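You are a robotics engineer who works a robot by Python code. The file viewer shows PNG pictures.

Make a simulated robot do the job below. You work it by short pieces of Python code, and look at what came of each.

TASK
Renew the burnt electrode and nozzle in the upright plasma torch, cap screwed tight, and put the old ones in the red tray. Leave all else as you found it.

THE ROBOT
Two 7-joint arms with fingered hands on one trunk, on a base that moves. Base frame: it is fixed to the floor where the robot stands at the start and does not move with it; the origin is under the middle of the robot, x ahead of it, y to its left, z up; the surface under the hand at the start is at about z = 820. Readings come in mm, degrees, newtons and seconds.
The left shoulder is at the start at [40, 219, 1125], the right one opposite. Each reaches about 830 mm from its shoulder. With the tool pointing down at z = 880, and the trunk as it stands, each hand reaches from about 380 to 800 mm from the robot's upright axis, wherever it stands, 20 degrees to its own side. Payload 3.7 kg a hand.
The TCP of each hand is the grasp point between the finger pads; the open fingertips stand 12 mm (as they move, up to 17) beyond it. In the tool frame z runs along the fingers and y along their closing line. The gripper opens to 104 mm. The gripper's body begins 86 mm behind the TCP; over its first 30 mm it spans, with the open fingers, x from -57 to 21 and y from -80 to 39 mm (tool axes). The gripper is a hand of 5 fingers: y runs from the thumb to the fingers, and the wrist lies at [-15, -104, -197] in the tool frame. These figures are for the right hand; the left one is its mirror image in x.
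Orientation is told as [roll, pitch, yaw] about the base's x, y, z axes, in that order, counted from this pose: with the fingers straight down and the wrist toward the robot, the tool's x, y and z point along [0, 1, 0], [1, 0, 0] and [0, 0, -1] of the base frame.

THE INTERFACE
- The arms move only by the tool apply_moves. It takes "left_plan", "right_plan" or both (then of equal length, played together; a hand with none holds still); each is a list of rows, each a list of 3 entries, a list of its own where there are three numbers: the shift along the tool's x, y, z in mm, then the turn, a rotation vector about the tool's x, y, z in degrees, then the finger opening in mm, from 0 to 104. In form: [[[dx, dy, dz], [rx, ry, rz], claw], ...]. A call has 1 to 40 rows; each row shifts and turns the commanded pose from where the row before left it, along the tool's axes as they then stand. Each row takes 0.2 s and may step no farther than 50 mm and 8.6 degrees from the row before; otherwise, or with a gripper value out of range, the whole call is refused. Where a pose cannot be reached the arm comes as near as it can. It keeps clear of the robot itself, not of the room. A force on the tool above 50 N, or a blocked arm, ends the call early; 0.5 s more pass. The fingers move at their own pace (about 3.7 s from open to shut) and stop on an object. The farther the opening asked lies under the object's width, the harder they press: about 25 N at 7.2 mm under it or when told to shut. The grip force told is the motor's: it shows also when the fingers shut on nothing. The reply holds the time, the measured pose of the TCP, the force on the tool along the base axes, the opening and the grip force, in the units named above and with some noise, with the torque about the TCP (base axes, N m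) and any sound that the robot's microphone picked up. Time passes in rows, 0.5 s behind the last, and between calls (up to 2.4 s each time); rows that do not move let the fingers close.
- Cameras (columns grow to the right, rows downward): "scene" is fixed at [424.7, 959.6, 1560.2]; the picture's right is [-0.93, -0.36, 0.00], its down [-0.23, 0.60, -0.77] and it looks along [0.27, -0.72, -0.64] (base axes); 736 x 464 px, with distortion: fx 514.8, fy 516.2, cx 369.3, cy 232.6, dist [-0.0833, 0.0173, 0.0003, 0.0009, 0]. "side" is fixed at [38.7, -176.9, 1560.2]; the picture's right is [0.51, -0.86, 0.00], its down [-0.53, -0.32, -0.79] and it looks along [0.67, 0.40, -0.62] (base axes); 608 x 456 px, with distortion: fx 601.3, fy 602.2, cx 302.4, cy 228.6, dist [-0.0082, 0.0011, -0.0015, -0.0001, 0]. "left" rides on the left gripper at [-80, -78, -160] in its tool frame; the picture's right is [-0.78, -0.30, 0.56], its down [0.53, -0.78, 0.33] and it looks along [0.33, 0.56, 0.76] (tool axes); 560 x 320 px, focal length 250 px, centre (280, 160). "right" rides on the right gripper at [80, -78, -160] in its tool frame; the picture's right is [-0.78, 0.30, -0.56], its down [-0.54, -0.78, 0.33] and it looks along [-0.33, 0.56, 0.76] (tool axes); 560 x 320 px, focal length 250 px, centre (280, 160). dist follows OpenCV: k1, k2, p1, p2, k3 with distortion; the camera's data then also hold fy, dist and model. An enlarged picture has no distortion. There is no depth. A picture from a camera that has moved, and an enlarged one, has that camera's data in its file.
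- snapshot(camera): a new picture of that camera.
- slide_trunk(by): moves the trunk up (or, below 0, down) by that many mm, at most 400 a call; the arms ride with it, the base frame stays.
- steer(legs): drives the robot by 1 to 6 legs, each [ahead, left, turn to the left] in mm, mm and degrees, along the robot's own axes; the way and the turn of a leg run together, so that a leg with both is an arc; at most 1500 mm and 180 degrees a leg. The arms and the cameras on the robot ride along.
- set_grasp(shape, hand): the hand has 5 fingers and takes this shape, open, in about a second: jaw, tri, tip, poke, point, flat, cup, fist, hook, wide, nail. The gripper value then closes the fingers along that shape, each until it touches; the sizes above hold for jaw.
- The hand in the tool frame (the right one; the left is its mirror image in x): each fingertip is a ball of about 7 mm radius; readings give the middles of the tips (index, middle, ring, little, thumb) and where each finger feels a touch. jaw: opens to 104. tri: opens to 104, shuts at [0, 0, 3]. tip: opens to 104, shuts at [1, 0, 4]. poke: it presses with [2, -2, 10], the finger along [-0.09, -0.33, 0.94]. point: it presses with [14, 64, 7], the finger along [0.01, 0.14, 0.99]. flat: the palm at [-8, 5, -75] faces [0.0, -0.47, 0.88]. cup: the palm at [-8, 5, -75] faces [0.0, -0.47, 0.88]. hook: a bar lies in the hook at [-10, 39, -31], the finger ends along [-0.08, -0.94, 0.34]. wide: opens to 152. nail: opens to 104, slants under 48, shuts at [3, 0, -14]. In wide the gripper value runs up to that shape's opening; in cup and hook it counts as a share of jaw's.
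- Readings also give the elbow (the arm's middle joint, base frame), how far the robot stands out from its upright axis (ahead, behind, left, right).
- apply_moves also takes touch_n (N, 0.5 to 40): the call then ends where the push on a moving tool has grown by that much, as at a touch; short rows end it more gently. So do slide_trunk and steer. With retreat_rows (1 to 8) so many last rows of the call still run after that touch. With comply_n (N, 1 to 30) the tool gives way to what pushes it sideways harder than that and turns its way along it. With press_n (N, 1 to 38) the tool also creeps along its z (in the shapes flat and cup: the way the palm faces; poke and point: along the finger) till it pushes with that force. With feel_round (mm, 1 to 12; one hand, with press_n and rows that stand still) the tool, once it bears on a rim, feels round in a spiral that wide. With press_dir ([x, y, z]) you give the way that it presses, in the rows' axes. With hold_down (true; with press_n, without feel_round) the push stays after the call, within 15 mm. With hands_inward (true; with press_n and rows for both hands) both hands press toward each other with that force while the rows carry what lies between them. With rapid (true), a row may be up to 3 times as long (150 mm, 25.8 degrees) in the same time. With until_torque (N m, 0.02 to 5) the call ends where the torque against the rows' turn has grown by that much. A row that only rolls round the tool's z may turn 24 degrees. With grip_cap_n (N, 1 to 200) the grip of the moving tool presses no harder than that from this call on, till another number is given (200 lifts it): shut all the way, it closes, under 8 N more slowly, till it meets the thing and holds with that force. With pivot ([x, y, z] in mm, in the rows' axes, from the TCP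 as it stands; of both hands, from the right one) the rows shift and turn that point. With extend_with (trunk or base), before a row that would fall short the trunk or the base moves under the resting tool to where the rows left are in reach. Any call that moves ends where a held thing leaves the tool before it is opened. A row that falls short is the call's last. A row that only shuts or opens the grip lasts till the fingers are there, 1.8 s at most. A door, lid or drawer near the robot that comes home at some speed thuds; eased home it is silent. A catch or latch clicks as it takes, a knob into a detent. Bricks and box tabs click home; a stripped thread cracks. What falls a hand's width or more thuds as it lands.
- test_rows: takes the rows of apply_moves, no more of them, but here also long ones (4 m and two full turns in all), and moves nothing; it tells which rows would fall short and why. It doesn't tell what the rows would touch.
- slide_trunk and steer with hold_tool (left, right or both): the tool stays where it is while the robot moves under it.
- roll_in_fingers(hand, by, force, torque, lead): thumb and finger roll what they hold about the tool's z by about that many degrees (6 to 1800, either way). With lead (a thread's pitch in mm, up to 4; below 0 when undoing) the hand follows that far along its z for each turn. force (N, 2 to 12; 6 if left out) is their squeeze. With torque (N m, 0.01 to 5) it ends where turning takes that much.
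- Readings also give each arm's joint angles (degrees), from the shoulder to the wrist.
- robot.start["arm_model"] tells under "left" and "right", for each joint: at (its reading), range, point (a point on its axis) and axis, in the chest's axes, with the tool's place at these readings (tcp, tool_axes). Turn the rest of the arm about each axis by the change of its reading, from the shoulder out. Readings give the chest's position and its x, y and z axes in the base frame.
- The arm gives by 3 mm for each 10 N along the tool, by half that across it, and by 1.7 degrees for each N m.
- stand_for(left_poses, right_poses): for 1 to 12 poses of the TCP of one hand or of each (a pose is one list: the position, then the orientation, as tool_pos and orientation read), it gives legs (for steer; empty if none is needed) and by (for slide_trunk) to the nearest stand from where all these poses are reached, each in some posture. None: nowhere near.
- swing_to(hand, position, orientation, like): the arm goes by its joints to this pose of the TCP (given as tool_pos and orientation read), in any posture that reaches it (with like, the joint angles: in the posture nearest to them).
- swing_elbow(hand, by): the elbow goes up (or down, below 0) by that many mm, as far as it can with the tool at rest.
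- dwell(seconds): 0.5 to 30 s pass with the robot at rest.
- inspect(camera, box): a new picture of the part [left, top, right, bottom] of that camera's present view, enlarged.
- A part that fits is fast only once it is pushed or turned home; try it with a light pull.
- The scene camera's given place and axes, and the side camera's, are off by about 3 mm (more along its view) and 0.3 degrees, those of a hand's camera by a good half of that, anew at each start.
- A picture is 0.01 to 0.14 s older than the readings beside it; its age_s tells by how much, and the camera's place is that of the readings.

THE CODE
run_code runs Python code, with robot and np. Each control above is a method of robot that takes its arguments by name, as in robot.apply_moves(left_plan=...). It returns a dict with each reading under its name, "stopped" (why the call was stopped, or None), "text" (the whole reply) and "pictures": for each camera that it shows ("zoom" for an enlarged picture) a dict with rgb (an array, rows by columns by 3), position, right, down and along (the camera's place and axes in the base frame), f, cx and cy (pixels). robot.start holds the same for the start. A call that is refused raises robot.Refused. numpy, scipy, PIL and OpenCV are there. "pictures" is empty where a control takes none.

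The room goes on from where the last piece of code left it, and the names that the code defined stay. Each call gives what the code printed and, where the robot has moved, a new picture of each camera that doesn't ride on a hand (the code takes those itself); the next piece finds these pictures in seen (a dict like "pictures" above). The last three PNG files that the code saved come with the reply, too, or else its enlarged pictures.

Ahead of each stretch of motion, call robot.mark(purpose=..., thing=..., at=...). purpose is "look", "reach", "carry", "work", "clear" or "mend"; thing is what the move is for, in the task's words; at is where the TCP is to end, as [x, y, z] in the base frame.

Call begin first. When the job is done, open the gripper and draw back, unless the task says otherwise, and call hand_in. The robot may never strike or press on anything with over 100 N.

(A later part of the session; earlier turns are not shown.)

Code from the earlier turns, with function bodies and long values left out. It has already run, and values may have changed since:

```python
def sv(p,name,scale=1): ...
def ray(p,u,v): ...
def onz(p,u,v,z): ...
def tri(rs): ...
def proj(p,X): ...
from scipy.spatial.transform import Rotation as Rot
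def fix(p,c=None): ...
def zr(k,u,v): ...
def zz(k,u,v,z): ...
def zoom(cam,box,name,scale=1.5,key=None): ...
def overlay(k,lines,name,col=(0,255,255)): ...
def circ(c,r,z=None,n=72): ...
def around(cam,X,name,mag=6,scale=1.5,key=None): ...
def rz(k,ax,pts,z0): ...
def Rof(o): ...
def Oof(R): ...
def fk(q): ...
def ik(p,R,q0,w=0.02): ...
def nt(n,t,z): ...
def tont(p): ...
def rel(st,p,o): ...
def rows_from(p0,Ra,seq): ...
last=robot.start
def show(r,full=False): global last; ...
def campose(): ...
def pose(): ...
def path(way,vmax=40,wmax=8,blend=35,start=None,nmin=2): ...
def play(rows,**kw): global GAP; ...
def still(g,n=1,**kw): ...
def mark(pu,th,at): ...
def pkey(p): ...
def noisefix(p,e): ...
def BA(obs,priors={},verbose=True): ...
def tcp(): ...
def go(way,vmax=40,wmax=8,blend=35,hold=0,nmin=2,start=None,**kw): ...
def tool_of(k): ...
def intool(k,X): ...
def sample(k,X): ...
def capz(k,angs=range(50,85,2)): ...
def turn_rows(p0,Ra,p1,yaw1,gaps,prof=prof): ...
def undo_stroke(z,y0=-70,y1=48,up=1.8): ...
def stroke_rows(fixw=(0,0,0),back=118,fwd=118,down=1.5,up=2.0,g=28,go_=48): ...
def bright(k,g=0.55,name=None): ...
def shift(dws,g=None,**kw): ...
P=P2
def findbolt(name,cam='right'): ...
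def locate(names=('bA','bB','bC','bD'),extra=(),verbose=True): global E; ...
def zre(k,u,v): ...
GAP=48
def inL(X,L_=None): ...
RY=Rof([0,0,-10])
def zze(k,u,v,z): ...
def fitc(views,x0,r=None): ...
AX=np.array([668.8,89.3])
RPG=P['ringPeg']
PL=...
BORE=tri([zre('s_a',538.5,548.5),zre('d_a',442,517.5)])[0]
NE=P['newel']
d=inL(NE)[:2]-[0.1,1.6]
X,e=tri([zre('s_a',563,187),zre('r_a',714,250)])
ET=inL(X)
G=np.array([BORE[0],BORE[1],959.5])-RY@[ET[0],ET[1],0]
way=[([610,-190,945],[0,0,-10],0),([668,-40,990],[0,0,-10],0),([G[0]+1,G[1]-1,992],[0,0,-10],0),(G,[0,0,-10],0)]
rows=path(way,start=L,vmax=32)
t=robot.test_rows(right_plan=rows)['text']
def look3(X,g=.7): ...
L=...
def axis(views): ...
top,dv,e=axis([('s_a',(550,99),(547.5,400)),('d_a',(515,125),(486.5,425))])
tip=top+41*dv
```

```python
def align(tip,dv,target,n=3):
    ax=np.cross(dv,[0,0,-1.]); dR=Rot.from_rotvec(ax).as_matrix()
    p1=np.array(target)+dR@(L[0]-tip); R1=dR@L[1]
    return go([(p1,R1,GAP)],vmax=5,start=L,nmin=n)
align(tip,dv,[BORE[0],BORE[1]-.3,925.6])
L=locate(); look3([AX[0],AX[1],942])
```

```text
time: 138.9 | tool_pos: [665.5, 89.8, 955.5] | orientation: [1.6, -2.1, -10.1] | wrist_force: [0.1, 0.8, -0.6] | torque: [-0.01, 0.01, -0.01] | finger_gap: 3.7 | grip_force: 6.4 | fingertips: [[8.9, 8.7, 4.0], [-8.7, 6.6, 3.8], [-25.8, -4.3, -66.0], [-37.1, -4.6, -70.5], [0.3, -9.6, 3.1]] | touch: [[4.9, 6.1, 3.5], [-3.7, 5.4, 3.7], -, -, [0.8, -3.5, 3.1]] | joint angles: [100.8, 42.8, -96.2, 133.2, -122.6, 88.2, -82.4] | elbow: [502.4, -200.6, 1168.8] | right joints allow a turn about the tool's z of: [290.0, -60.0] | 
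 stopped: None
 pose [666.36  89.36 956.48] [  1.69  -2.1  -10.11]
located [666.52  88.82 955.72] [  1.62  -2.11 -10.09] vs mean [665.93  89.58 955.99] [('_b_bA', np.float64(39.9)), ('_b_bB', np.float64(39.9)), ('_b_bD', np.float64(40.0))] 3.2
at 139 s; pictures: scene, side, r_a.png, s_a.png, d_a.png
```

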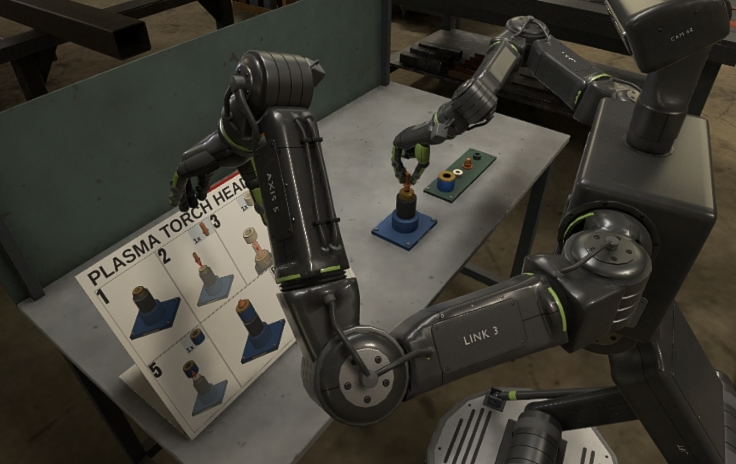

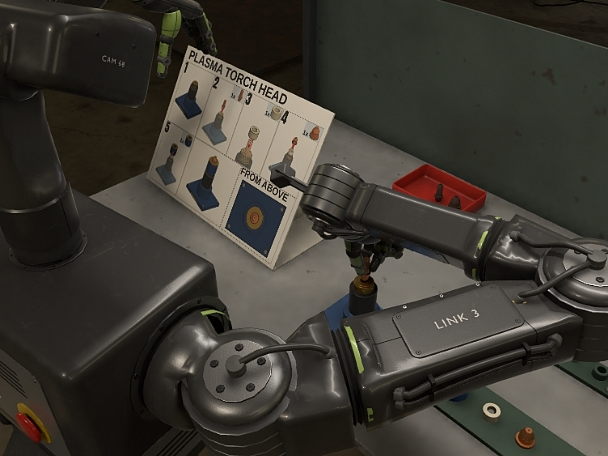

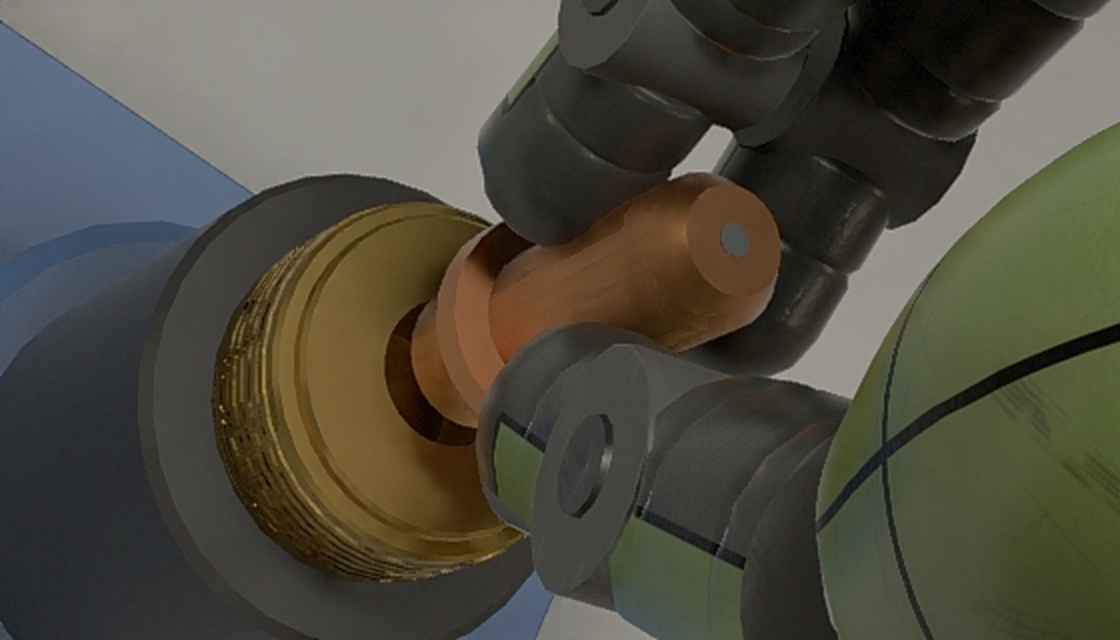

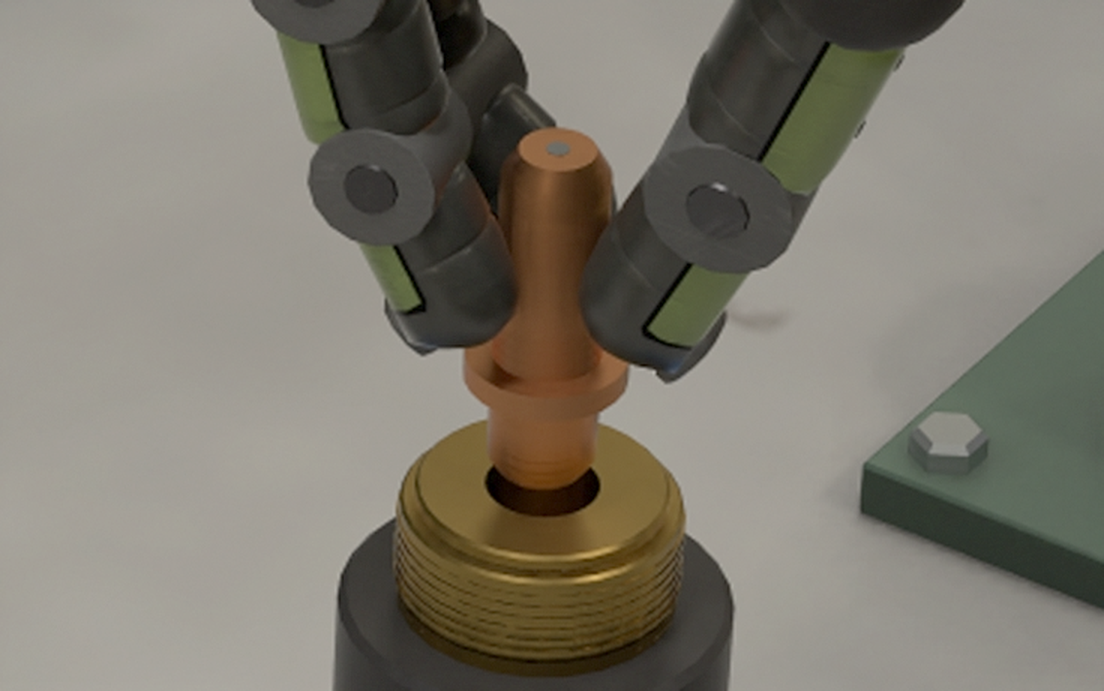

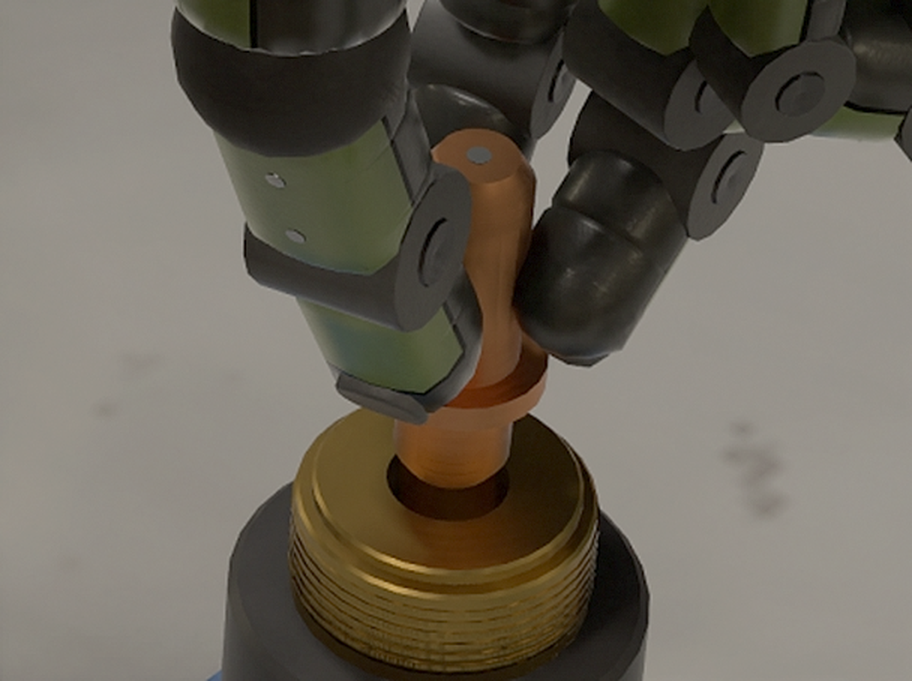

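```python
top,dv,e=axis([('s_a',(558,149),(542.5,449)),('d_a',(479,155),(452,445))])
tip=top+41*dv; print(top,np.degrees(dv[:2]),e,'tip',tip); d=BORE[:2]-tip[:2]; print(d)
if np.linalg.norm(d)<1.3:
    mark('carry','new electrode',L[0]-[0,0,14.5])
    shift([[d[0],d[1],-1.5],[0,0,-2],[0,0,-2.5],[0,0,-2.5],[0,0,-2.5],[0,0,-2],[0,0,-1.2],[0,0,-0.8],[0,0,-0.6]],touch_n=3)
    L=locate(); look3([AX[0],AX[1],942])
```

```text
[669.4   88.85 966.83] [-0.39  0.02] [0.01, 0.01] tip [669.13  88.87 925.83]
[-0.24 -0.05]
time: 141.0 | tool_pos: [665.8, 88.7, 940.0] | orientation: [1.6, -2.1, -10.1] | wrist_force: [-0.9, 0.5, 0.4] | torque: [0.0, 0.0, -0.02] | finger_gap: 4.2 | grip_force: 7.3 | fingertips: [[8.2, 9.4, 4.1], [-8.7, 6.6, 3.8], [-25.8, -4.3, -66.0], [-37.1, -4.6, -70.5], [-1.3, -8.9, 2.9]] | touch: [[5.6, 5.7, 4.2], [-5.8, 5.0, 3.5], -, -, [-0.3, -4.5, 3.2]] | joint angles: [98.9, 42.7, -97.5, 133.4, -125.4, 87.7, -81.6] | elbow: [504.1, -201.1, 1160.7] | right joints allow a turn about the tool's z of: [290.0, -60.0] | 
 stopped: None
 pose [665.35  88.86 941.3 ] [  1.69  -2.12 -10.03]
located [666.48  88.78 940.8 ] [  1.65  -2.13 -10.07] vs mean [665.57  88.78 940.65] [('_b_bA', np.float64(39.6)), ('_b_bB', np.float64(40.2)), ('_b_bD', np.float64(39.5))] 2.0
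at 141 s; pictures: scene, side, r_a.png, s_a.png, d_a.png
```

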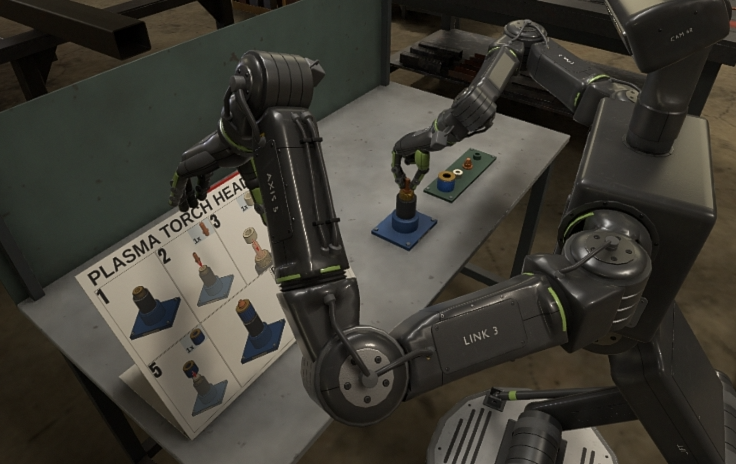

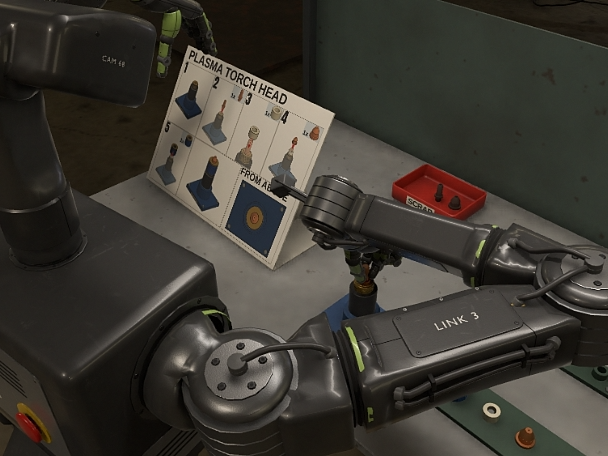

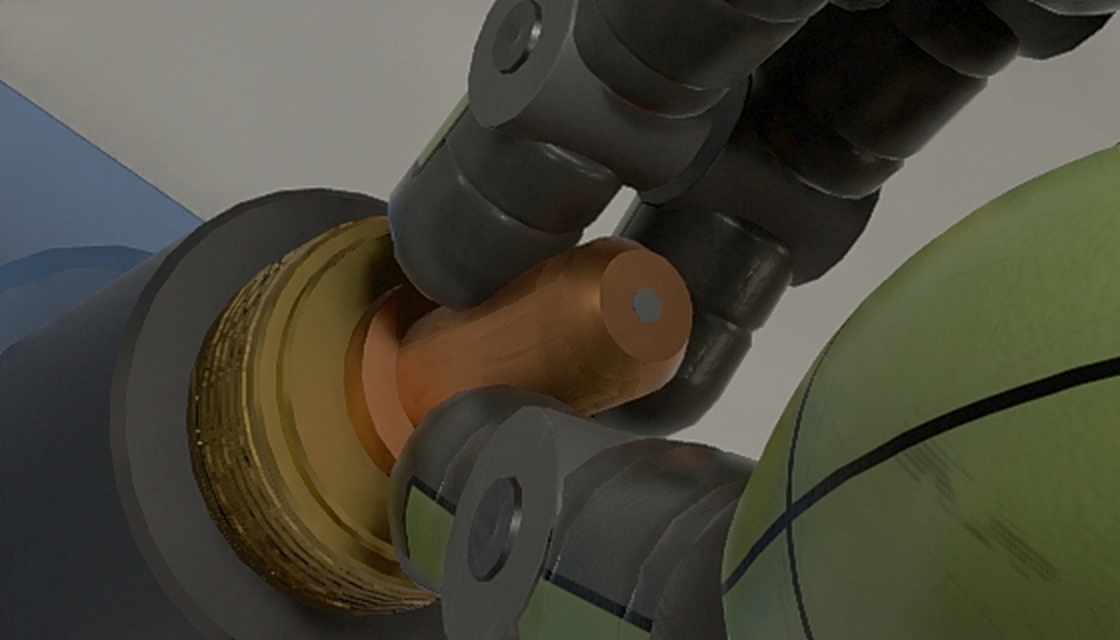

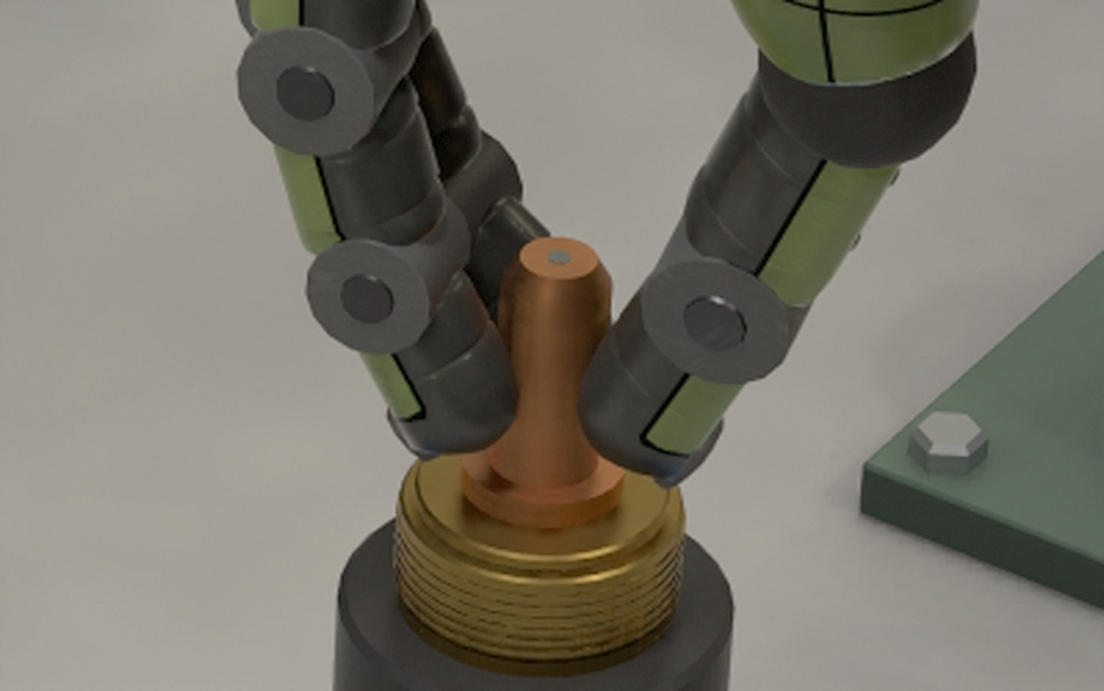

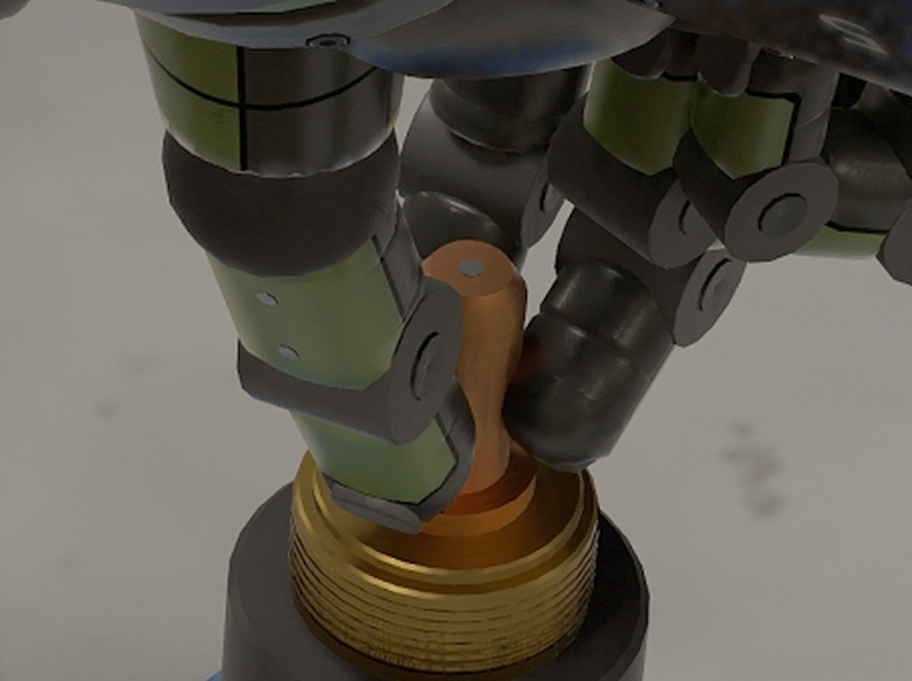

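```python
print(tri([zre('s_a',559,258),zre('d_a',471,267)]))
# height of the old one, from the scene ray and the axis
o,dd=zr('s_oldel',550,290); s=((BORE[:2]-o[:2])@dd[:2])/(dd[:2]@dd[:2]); print('old',o+s*dd)
o,dd=zr('s_a',559,258); s=((BORE[:2]-o[:2])@dd[:2])/(dd[:2]@dd[:2]); print('new',o+s*dd)
M=(RPG+P['newnoz'])/2
around('scene',M,'s_b',12); around('side',M,'d_b',7)
```

```text
(array([668.7 ,  88.32, 952.62]), [0.03, 0.03])
old [669.44  88.98 952.48]
new [668.6   88.74 952.94]
at 141 s; pictures: s_b.png, d_b.png
```

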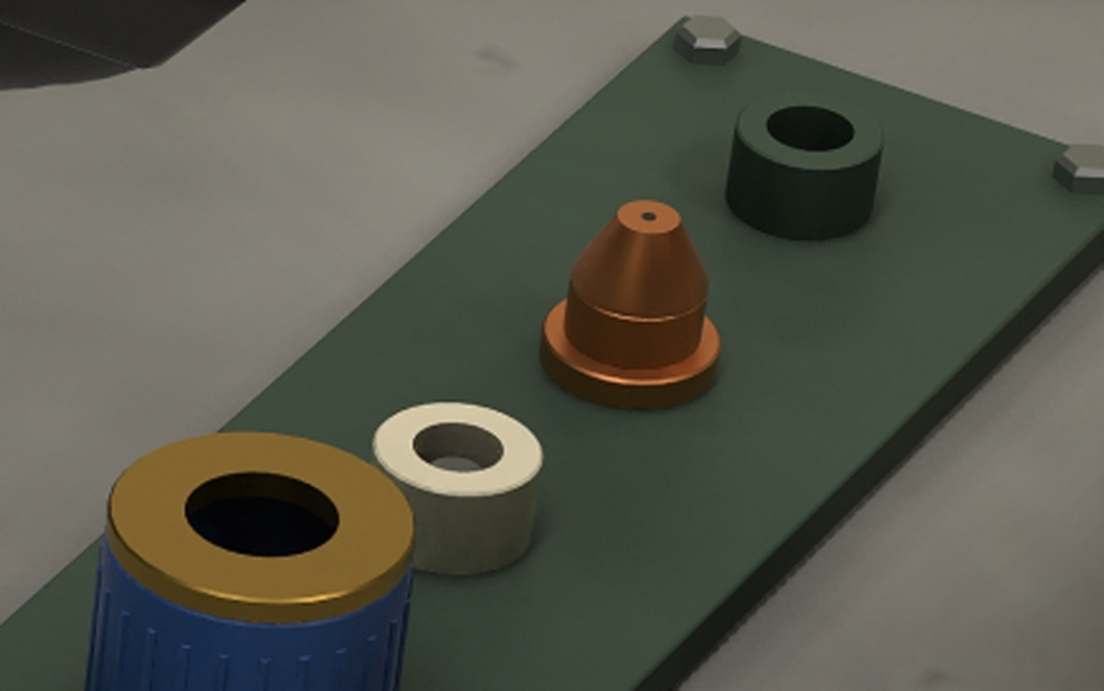

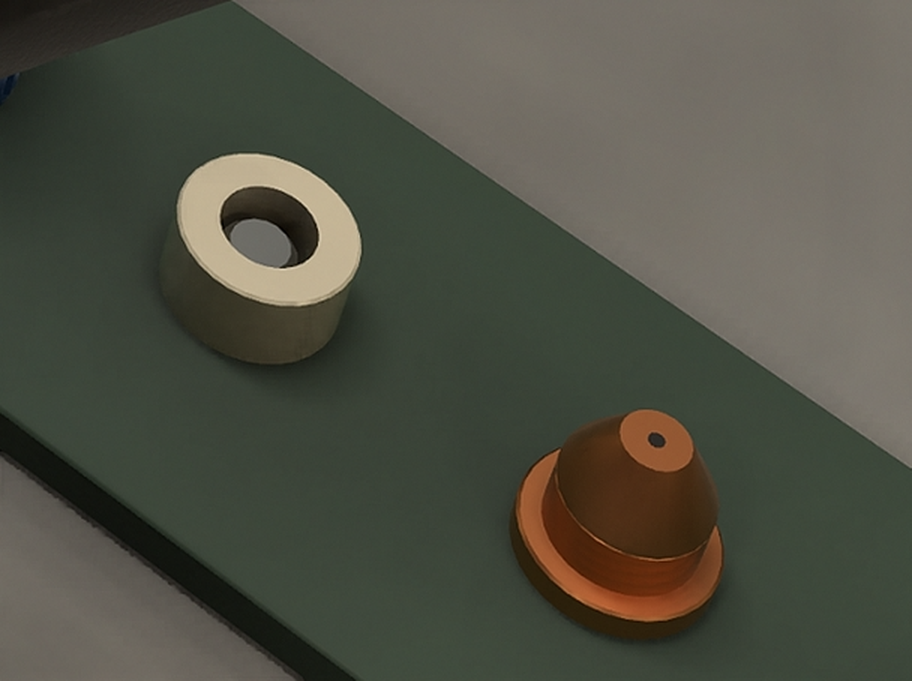

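```python
RG,e=tri([zr('s_b',458,447),zr('d_b',269.5,227)]); print('ring',RG,e)
NN,e=tri([zr('s_b',649,216),zr('d_b',656.5,440)]); print('noz',NN,e)
mark('clear','new electrode',L[0])
still(22)
G=np.array([RG[0],RG[1],856])-RY@[0.5,0.6,0]
way=[(L[0]+[0,0,50],[0,0,-10],24),([662,-45,978],[0,0,-10],32),([G[0],G[1]+1,915],[0,0,-10],32),(G+[0,1.5,0],[0,0,-10],32)]
rows=path(way,start=L,vmax=34); t=robot.test_rows(right_plan=rows)['text']; print(t)
if t.startswith('every'):
    mark('reach','swirl ring',[G[0],G[1],840])
    play(rows); L=locate(PL)
    around('right',RG,'r_a',5,2); bright('r_a',.7)
    around('scene',[AX[0],AX[1],940],'s_a',13); around('side',[AX[0],AX[1],940],'d_a',10)
```

```text
ring [ 604.25 -147.98  841.01] [0.01, 0.01]
noz [ 589.54 -200.64  852.2 ] [0.0, 0.0]
time: 142.5 | tool_pos: [665.4, 89.2, 941.0] | orientation: [1.5, -2.1, -10.1] | wrist_force: [0.7, 0.3, 0.5] | mean force: [-0.03, -0.16, 0.25] | torque: [0.02, -0.01, -0.01] | finger_gap: 22.4 | grip_force: 0.0 | fingertips: [[8.6, 17.7, 4.3], [-9.3, 17.7, 4.0], [-24.9, -5.8, -57.8], [-37.6, -8.4, -63.0], [-1.2, -19.0, 2.8]] | joint angles: [98.9, 42.9, -97.6, 133.5, -125.5, 87.6, -81.6] | elbow: [505.3, -200.3, 1161.2] | right joints allow a turn about the tool's z of: [290.0, -60.0] | 
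 stopped: None
 pose [666.69  87.98 941.08] [ 1.58 -2.14 -9.99]
every row is in reach
right fingertips at the last pose, as now bent (base frame): [[621.0, -141.0, 853.0], [618.0, -159.0, 853.0], [591.0, -170.0, 914.0], [587.0, -181.0, 920.0], [583.0, -144.0, 854.0]]
time: 146.1 | tool_pos: [601.5, -147.3, 858.3] | orientation: [-0.3, 0.2, -10.0] | wrist_force: [0.0, 0.7, -0.3] | torque: [0.04, -0.02, -0.01] | finger_gap: 31.3 | grip_force: 0.0 | fingertips: [[9.1, 23.3, 4.5], [-9.8, 23.4, 3.6], [-24.8, -7.6, -55.4], [-35.8, -8.6, -62.2], [0.0, -24.4, 3.1]] | joint angles: [86.3, 92.9, -102.8, 133.2, -133.5, 55.4, -120.3] | elbow: [254.9, -297.5, 1122.0] | right joints allow a turn about the tool's z of: [320.0, -30.0] | 
 stopped: None
 pose [ 602.91 -146.52  859.1 ] [-0.21  0.29 -9.94]
located [ 601.87 -147.47  858.03] [-0.27  0.25 -9.99] vs mean [ 602.21 -146.91  858.7 ] [('_b_pA', np.float64(37.9)), ('_b_pB', np.float64(40.2)), ('_b_bC', np.float64(41.1))] 3.3
at 146 s; pictures: scene, side, r_a.png, s_a.png, d_a.png
```

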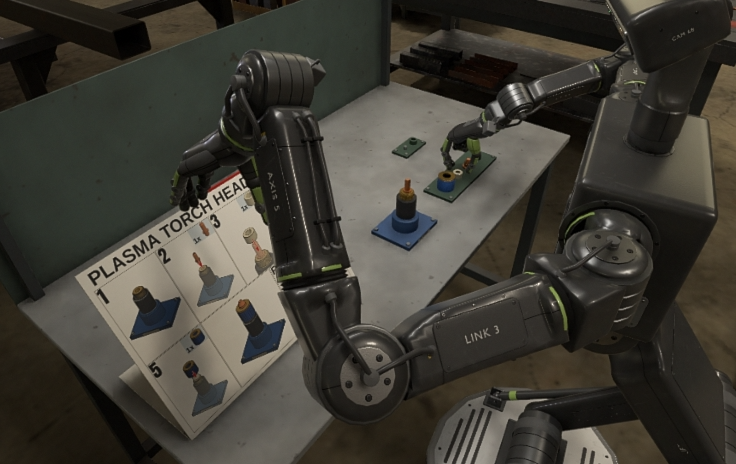

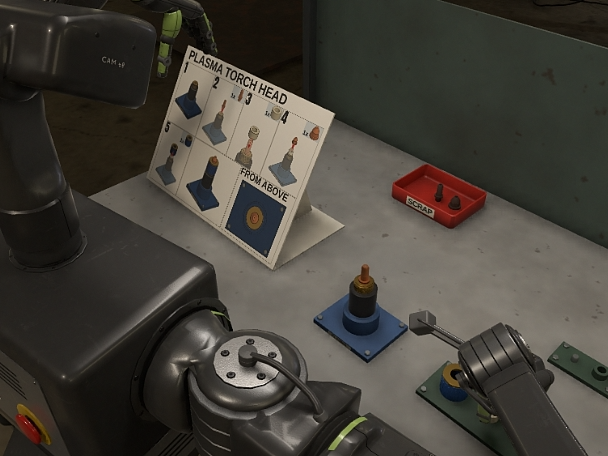

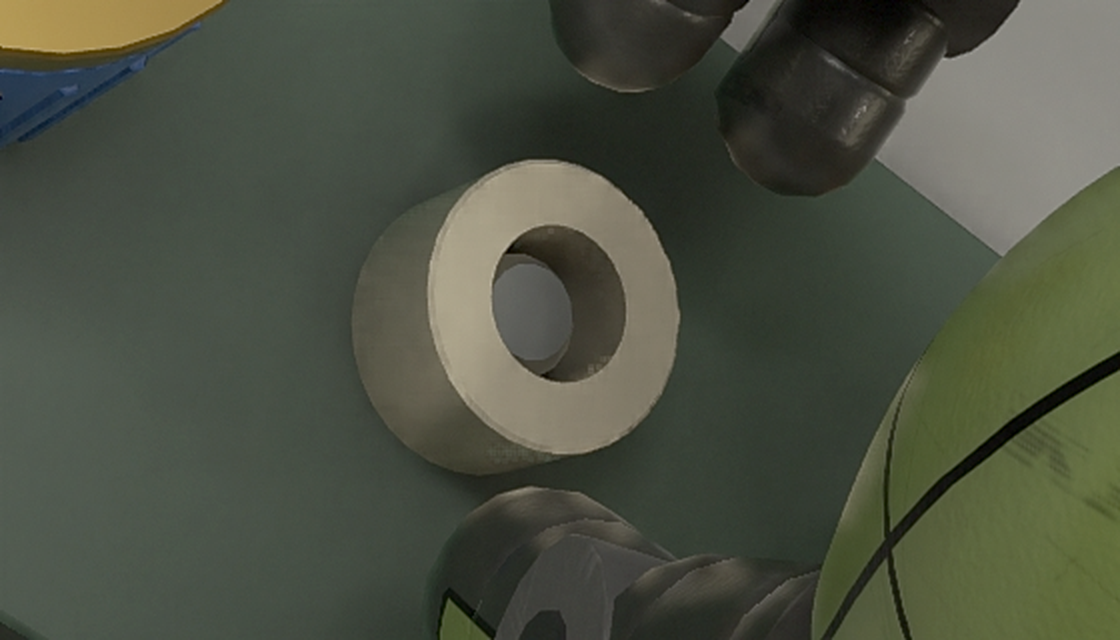

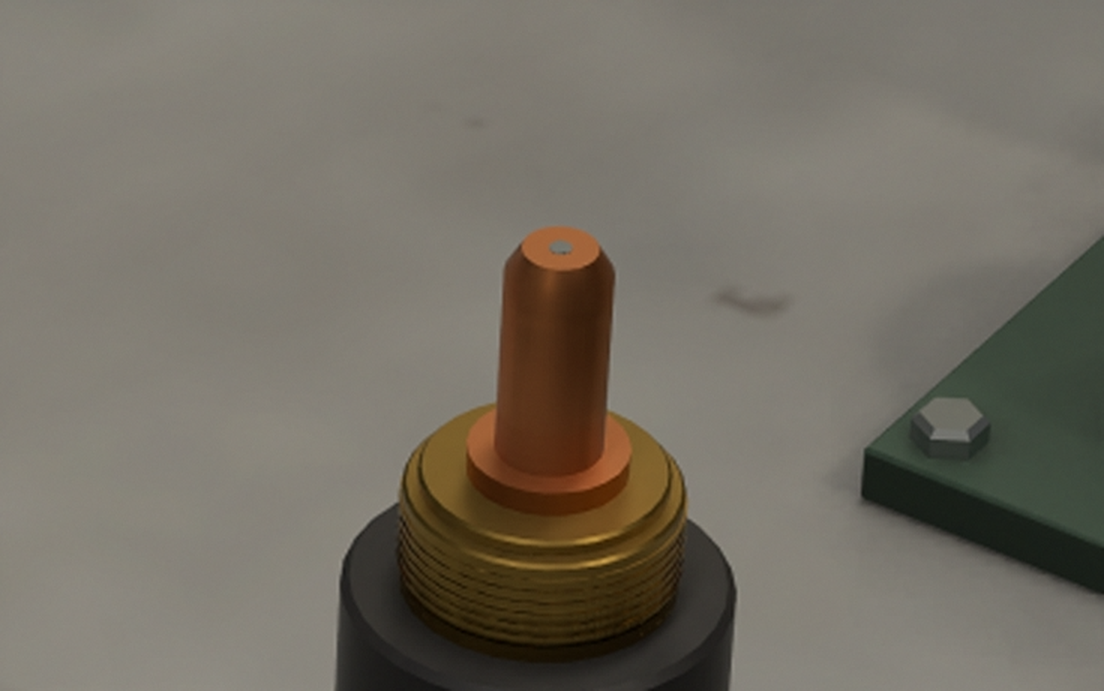

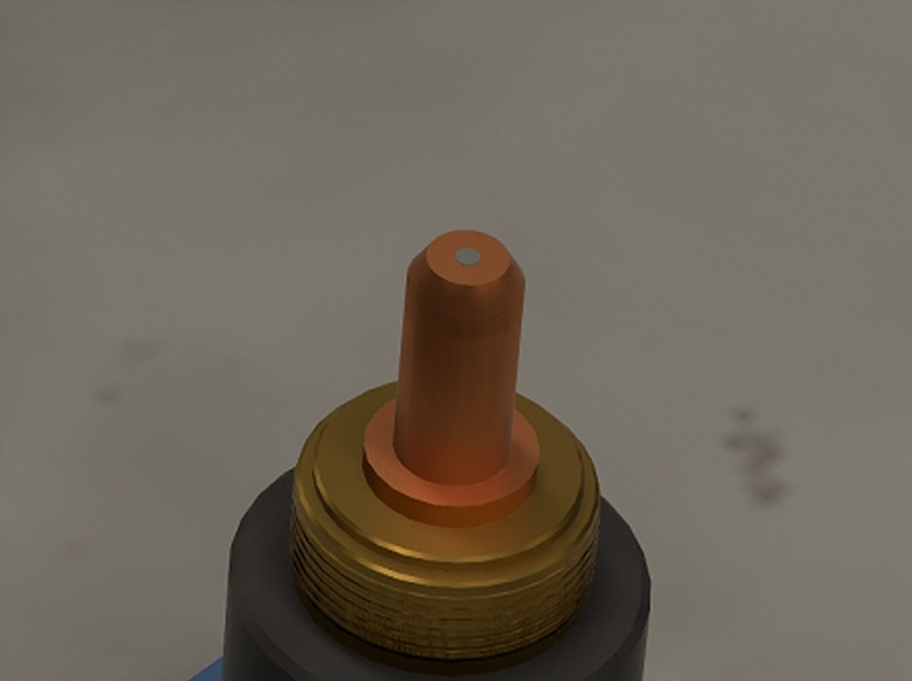

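```python
EL,e=tri([zr('s_a',561,248),zr('d_a',468,257)]); print('el',EL,e)
L=locate(PL,extra=[(('r_a',559,304),RG)]); print(inL(RG))
G=np.array([RG[0],RG[1],840.0])-RY@[0.4,0.6,0]
go([(G,[0,0,-10],32)],vmax=8,start=L)
still(14,1,grip_cap_n=7)
L=locate(PL); print(inL(RG))
around('right',RG,'r_a',5,2); bright('r_a',.7)
around('scene',RG,'s_a',13); bright('s_a',.7)
```

```text
el [668.6   88.69 952.13] [0.06, 0.06]
located [ 601.92 -147.46  858.03] [-0.27  0.25 -9.98] vs mean [ 602.21 -146.91  858.7 ] [('_b_pA', np.float64(38.2)), ('_b_pB', np.float64(40.1)), ('_b_bC', np.float64(41.2)), ('r_a', 0)] 3.3
[-0.02  2.46 17.01]
time: 147.2 | tool_pos: [604.3, -147.8, 840.1] | orientation: [-0.1, -0.1, -10.0] | wrist_force: [-0.1, 0.3, 0.7] | torque: [-0.01, -0.03, 0.01] | finger_gap: 31.3 | grip_force: 0.0 | fingertips: [[9.6, 21.6, 3.9], [-9.8, 23.4, 3.6], [-24.8, -7.6, -55.4], [-35.8, -8.6, -62.2], [0.0, -24.4, 3.1]] | touch: [[13.4, 23.2, 12.0], -, -, -, -] | joint angles: [84.0, 91.8, -104.6, 131.8, -137.8, 52.5, -117.5] | elbow: [263.0, -296.4, 1119.3] | right joints allow a turn about the tool's z of: [320.0, -30.0] | 
 stopped: None
 pose [ 604.98 -148.65  840.42] [  0.01  -0.1  -10.07]
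time: 148.7 | tool_pos: [603.9, -147.4, 839.9] | orientation: [-0.1, -0.2, -10.0] | wrist_force: [0.0, -0.4, 2.7] | mean force: [0.23, -0.06, 1.62] | torque: [0.05, 0.05, 0.0] | finger_gap: 17.7 | grip_force: 7.3 | fingertips: [[9.0, 15.2, 4.2], [-9.0, 14.7, 4.5], [-24.8, -6.1, -60.1], [-36.4, -7.8, -67.5], [-0.1, -17.0, 2.4]] | touch: [[6.5, 9.8, 3.8], [-6.1, 9.7, 4.6], -, -, [1.3, -14.2, 5.8]] | joint angles: [83.9, 91.8, -104.7, 131.9, -138.0, 52.5, -117.3] | elbow: [260.1, -294.2, 1120.0] | right joints allow a turn about the tool's z of: [320.0, -30.0] | 
 stopped: None
 pose [ 604.73 -148.22  840.32] [  0.03  -0.12 -10.08]
located [ 603.95 -147.54  839.72] [ -0.04  -0.16 -10.01] vs mean [ 604.31 -147.81  840.11] [('_b_pA', np.float64(36.3)), ('_b_pB', np.float64(39.6))] 1.7
[-0.38  0.38 -1.29]
at 149 s; pictures: scene, side, r_a.png, s_a.png
```

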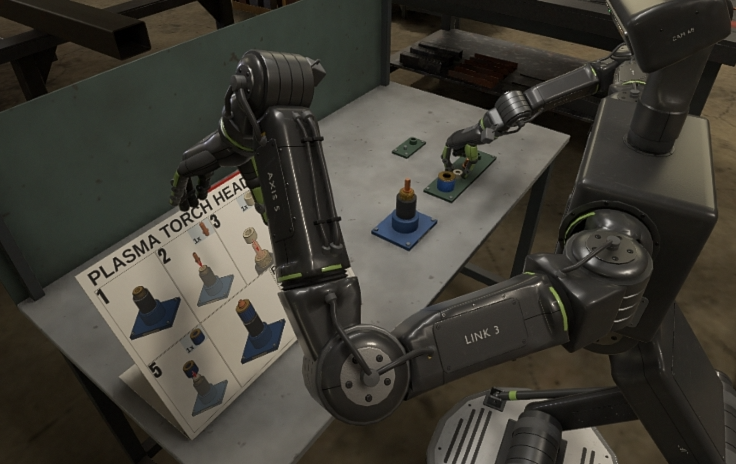

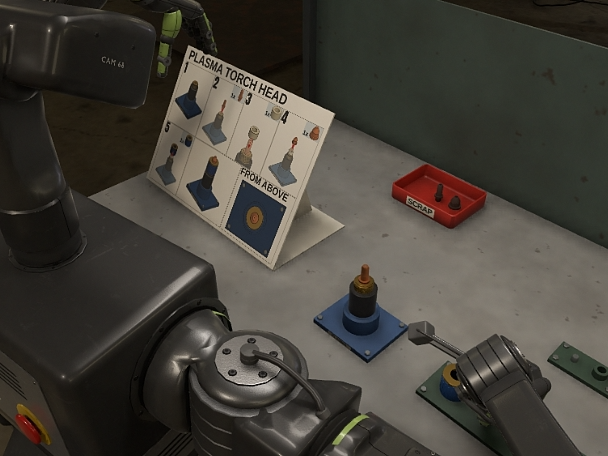

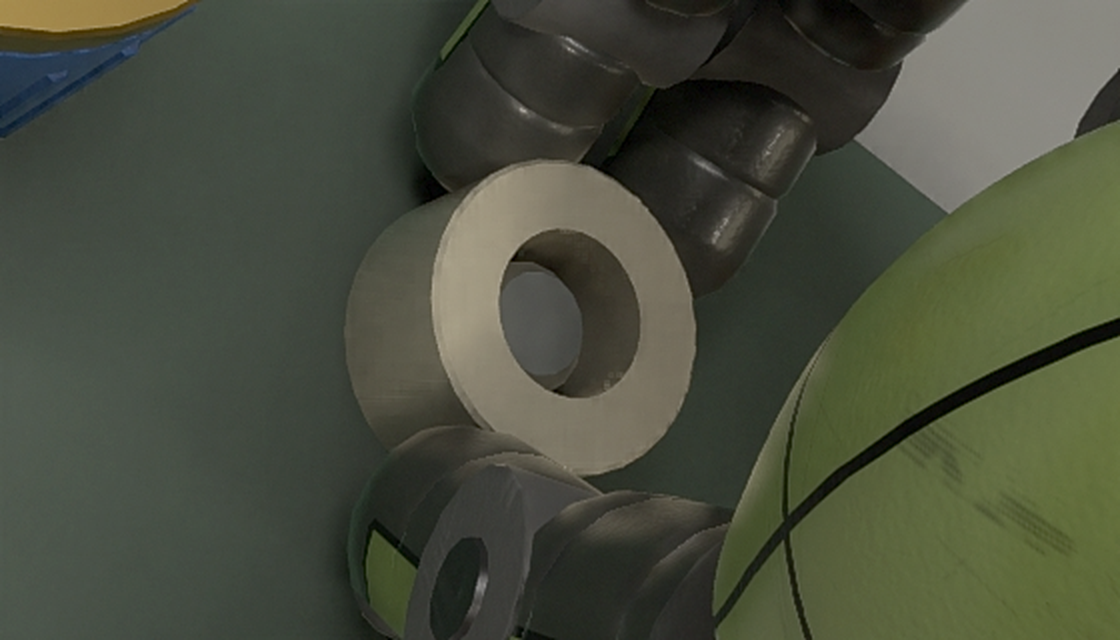

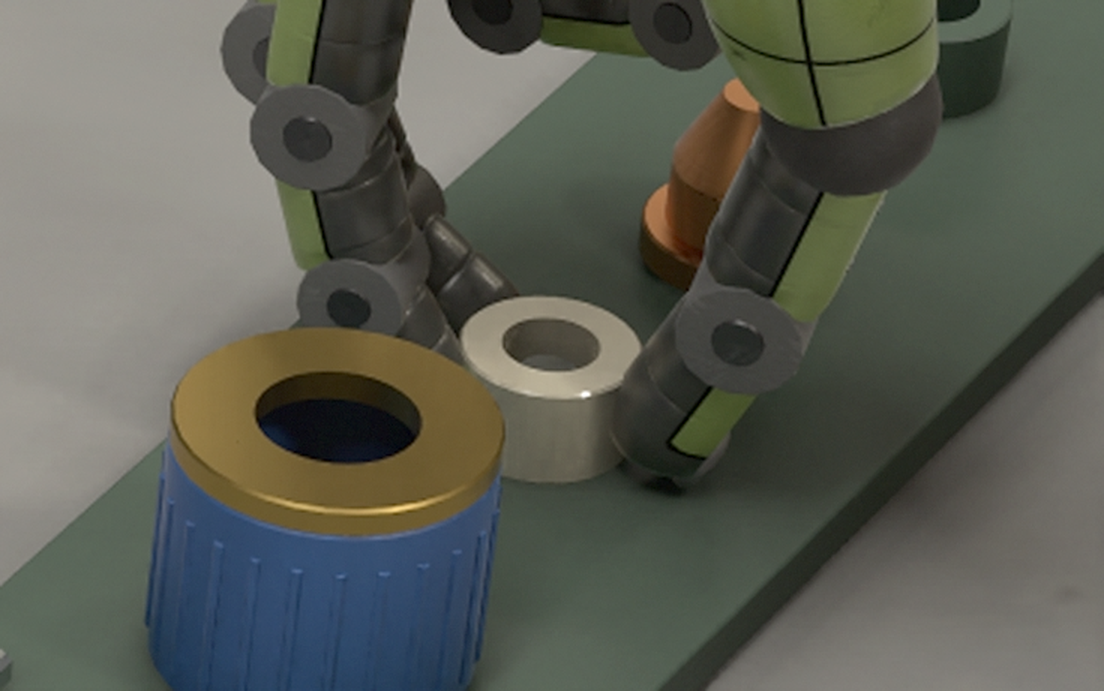

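```python
def lift_and_carry(G,lift=(3,6,10,16),mid=([660,-50,985],),zt=1002,vmax=32,ori=[0,0,-10]):
    R=L[1]; rows=[[[float(v) for v in R.T@np.array([0,0,float(h)])],[0,0,0],GAP] for h in lift]
    p1=L[0]+[0,0,sum(lift)]
    way=[(p1+[0,0,40],[0,0,-10],GAP)]+[(m,[0,0,-10],GAP) for m in mid]+[([G[0]+1,G[1]-1,zt],ori,GAP),(G,ori,GAP)]
    rows+=path(way,start=(p1,R),vmax=vmax)
    t=robot.test_rows(right_plan=rows)['text']; print(t.split('\n')[0])
    if t.startswith('every'): return play(rows)
mark('carry','swirl ring',[EL[0],EL[1],939])
lift_and_carry(np.array([EL[0]-.6,EL[1]+.8,971.5]))
L=locate(); look3([AX[0],AX[1],960])
```

```text
every row is in reach
time: 153.1 | tool_pos: [667.9, 90.4, 970.4] | orientation: [-0.1, -0.1, -10.0] | wrist_force: [0.3, -0.2, -0.9] | torque: [0.02, 0.02, -0.02] | finger_gap: 16.8 | grip_force: 7.1 | fingertips: [[9.0, 15.2, 4.2], [-9.0, 14.7, 4.5], [-24.3, -4.3, -64.8], [-36.4, -6.2, -70.9], [-0.1, -17.0, 2.4]] | touch: [[6.8, 9.6, 4.3], [-5.7, 9.0, 3.5], -, -, [0.4, -11.0, 2.9]] | joint angles: [103.5, 41.6, -94.9, 130.4, -116.9, 89.2, -85.6] | elbow: [505.4, -197.3, 1180.3] | right joints allow a turn about the tool's z of: [290.0, -60.0] | 
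 stopped: None
 pose [668.69  88.13 969.63] [-0.08 -0.09 -9.95]
located [669.67  89.01 969.99] [-0.08 -0.14 -9.99] vs mean [668.29  89.27 970.02] [('_b_bA', np.float64(39.6)), ('_b_bB', np.float64(39.9)), ('_b_bD', np.float64(38.8))] 4.8
at 153 s; pictures: scene, side, r_a.png, s_a.png, d_a.png
```

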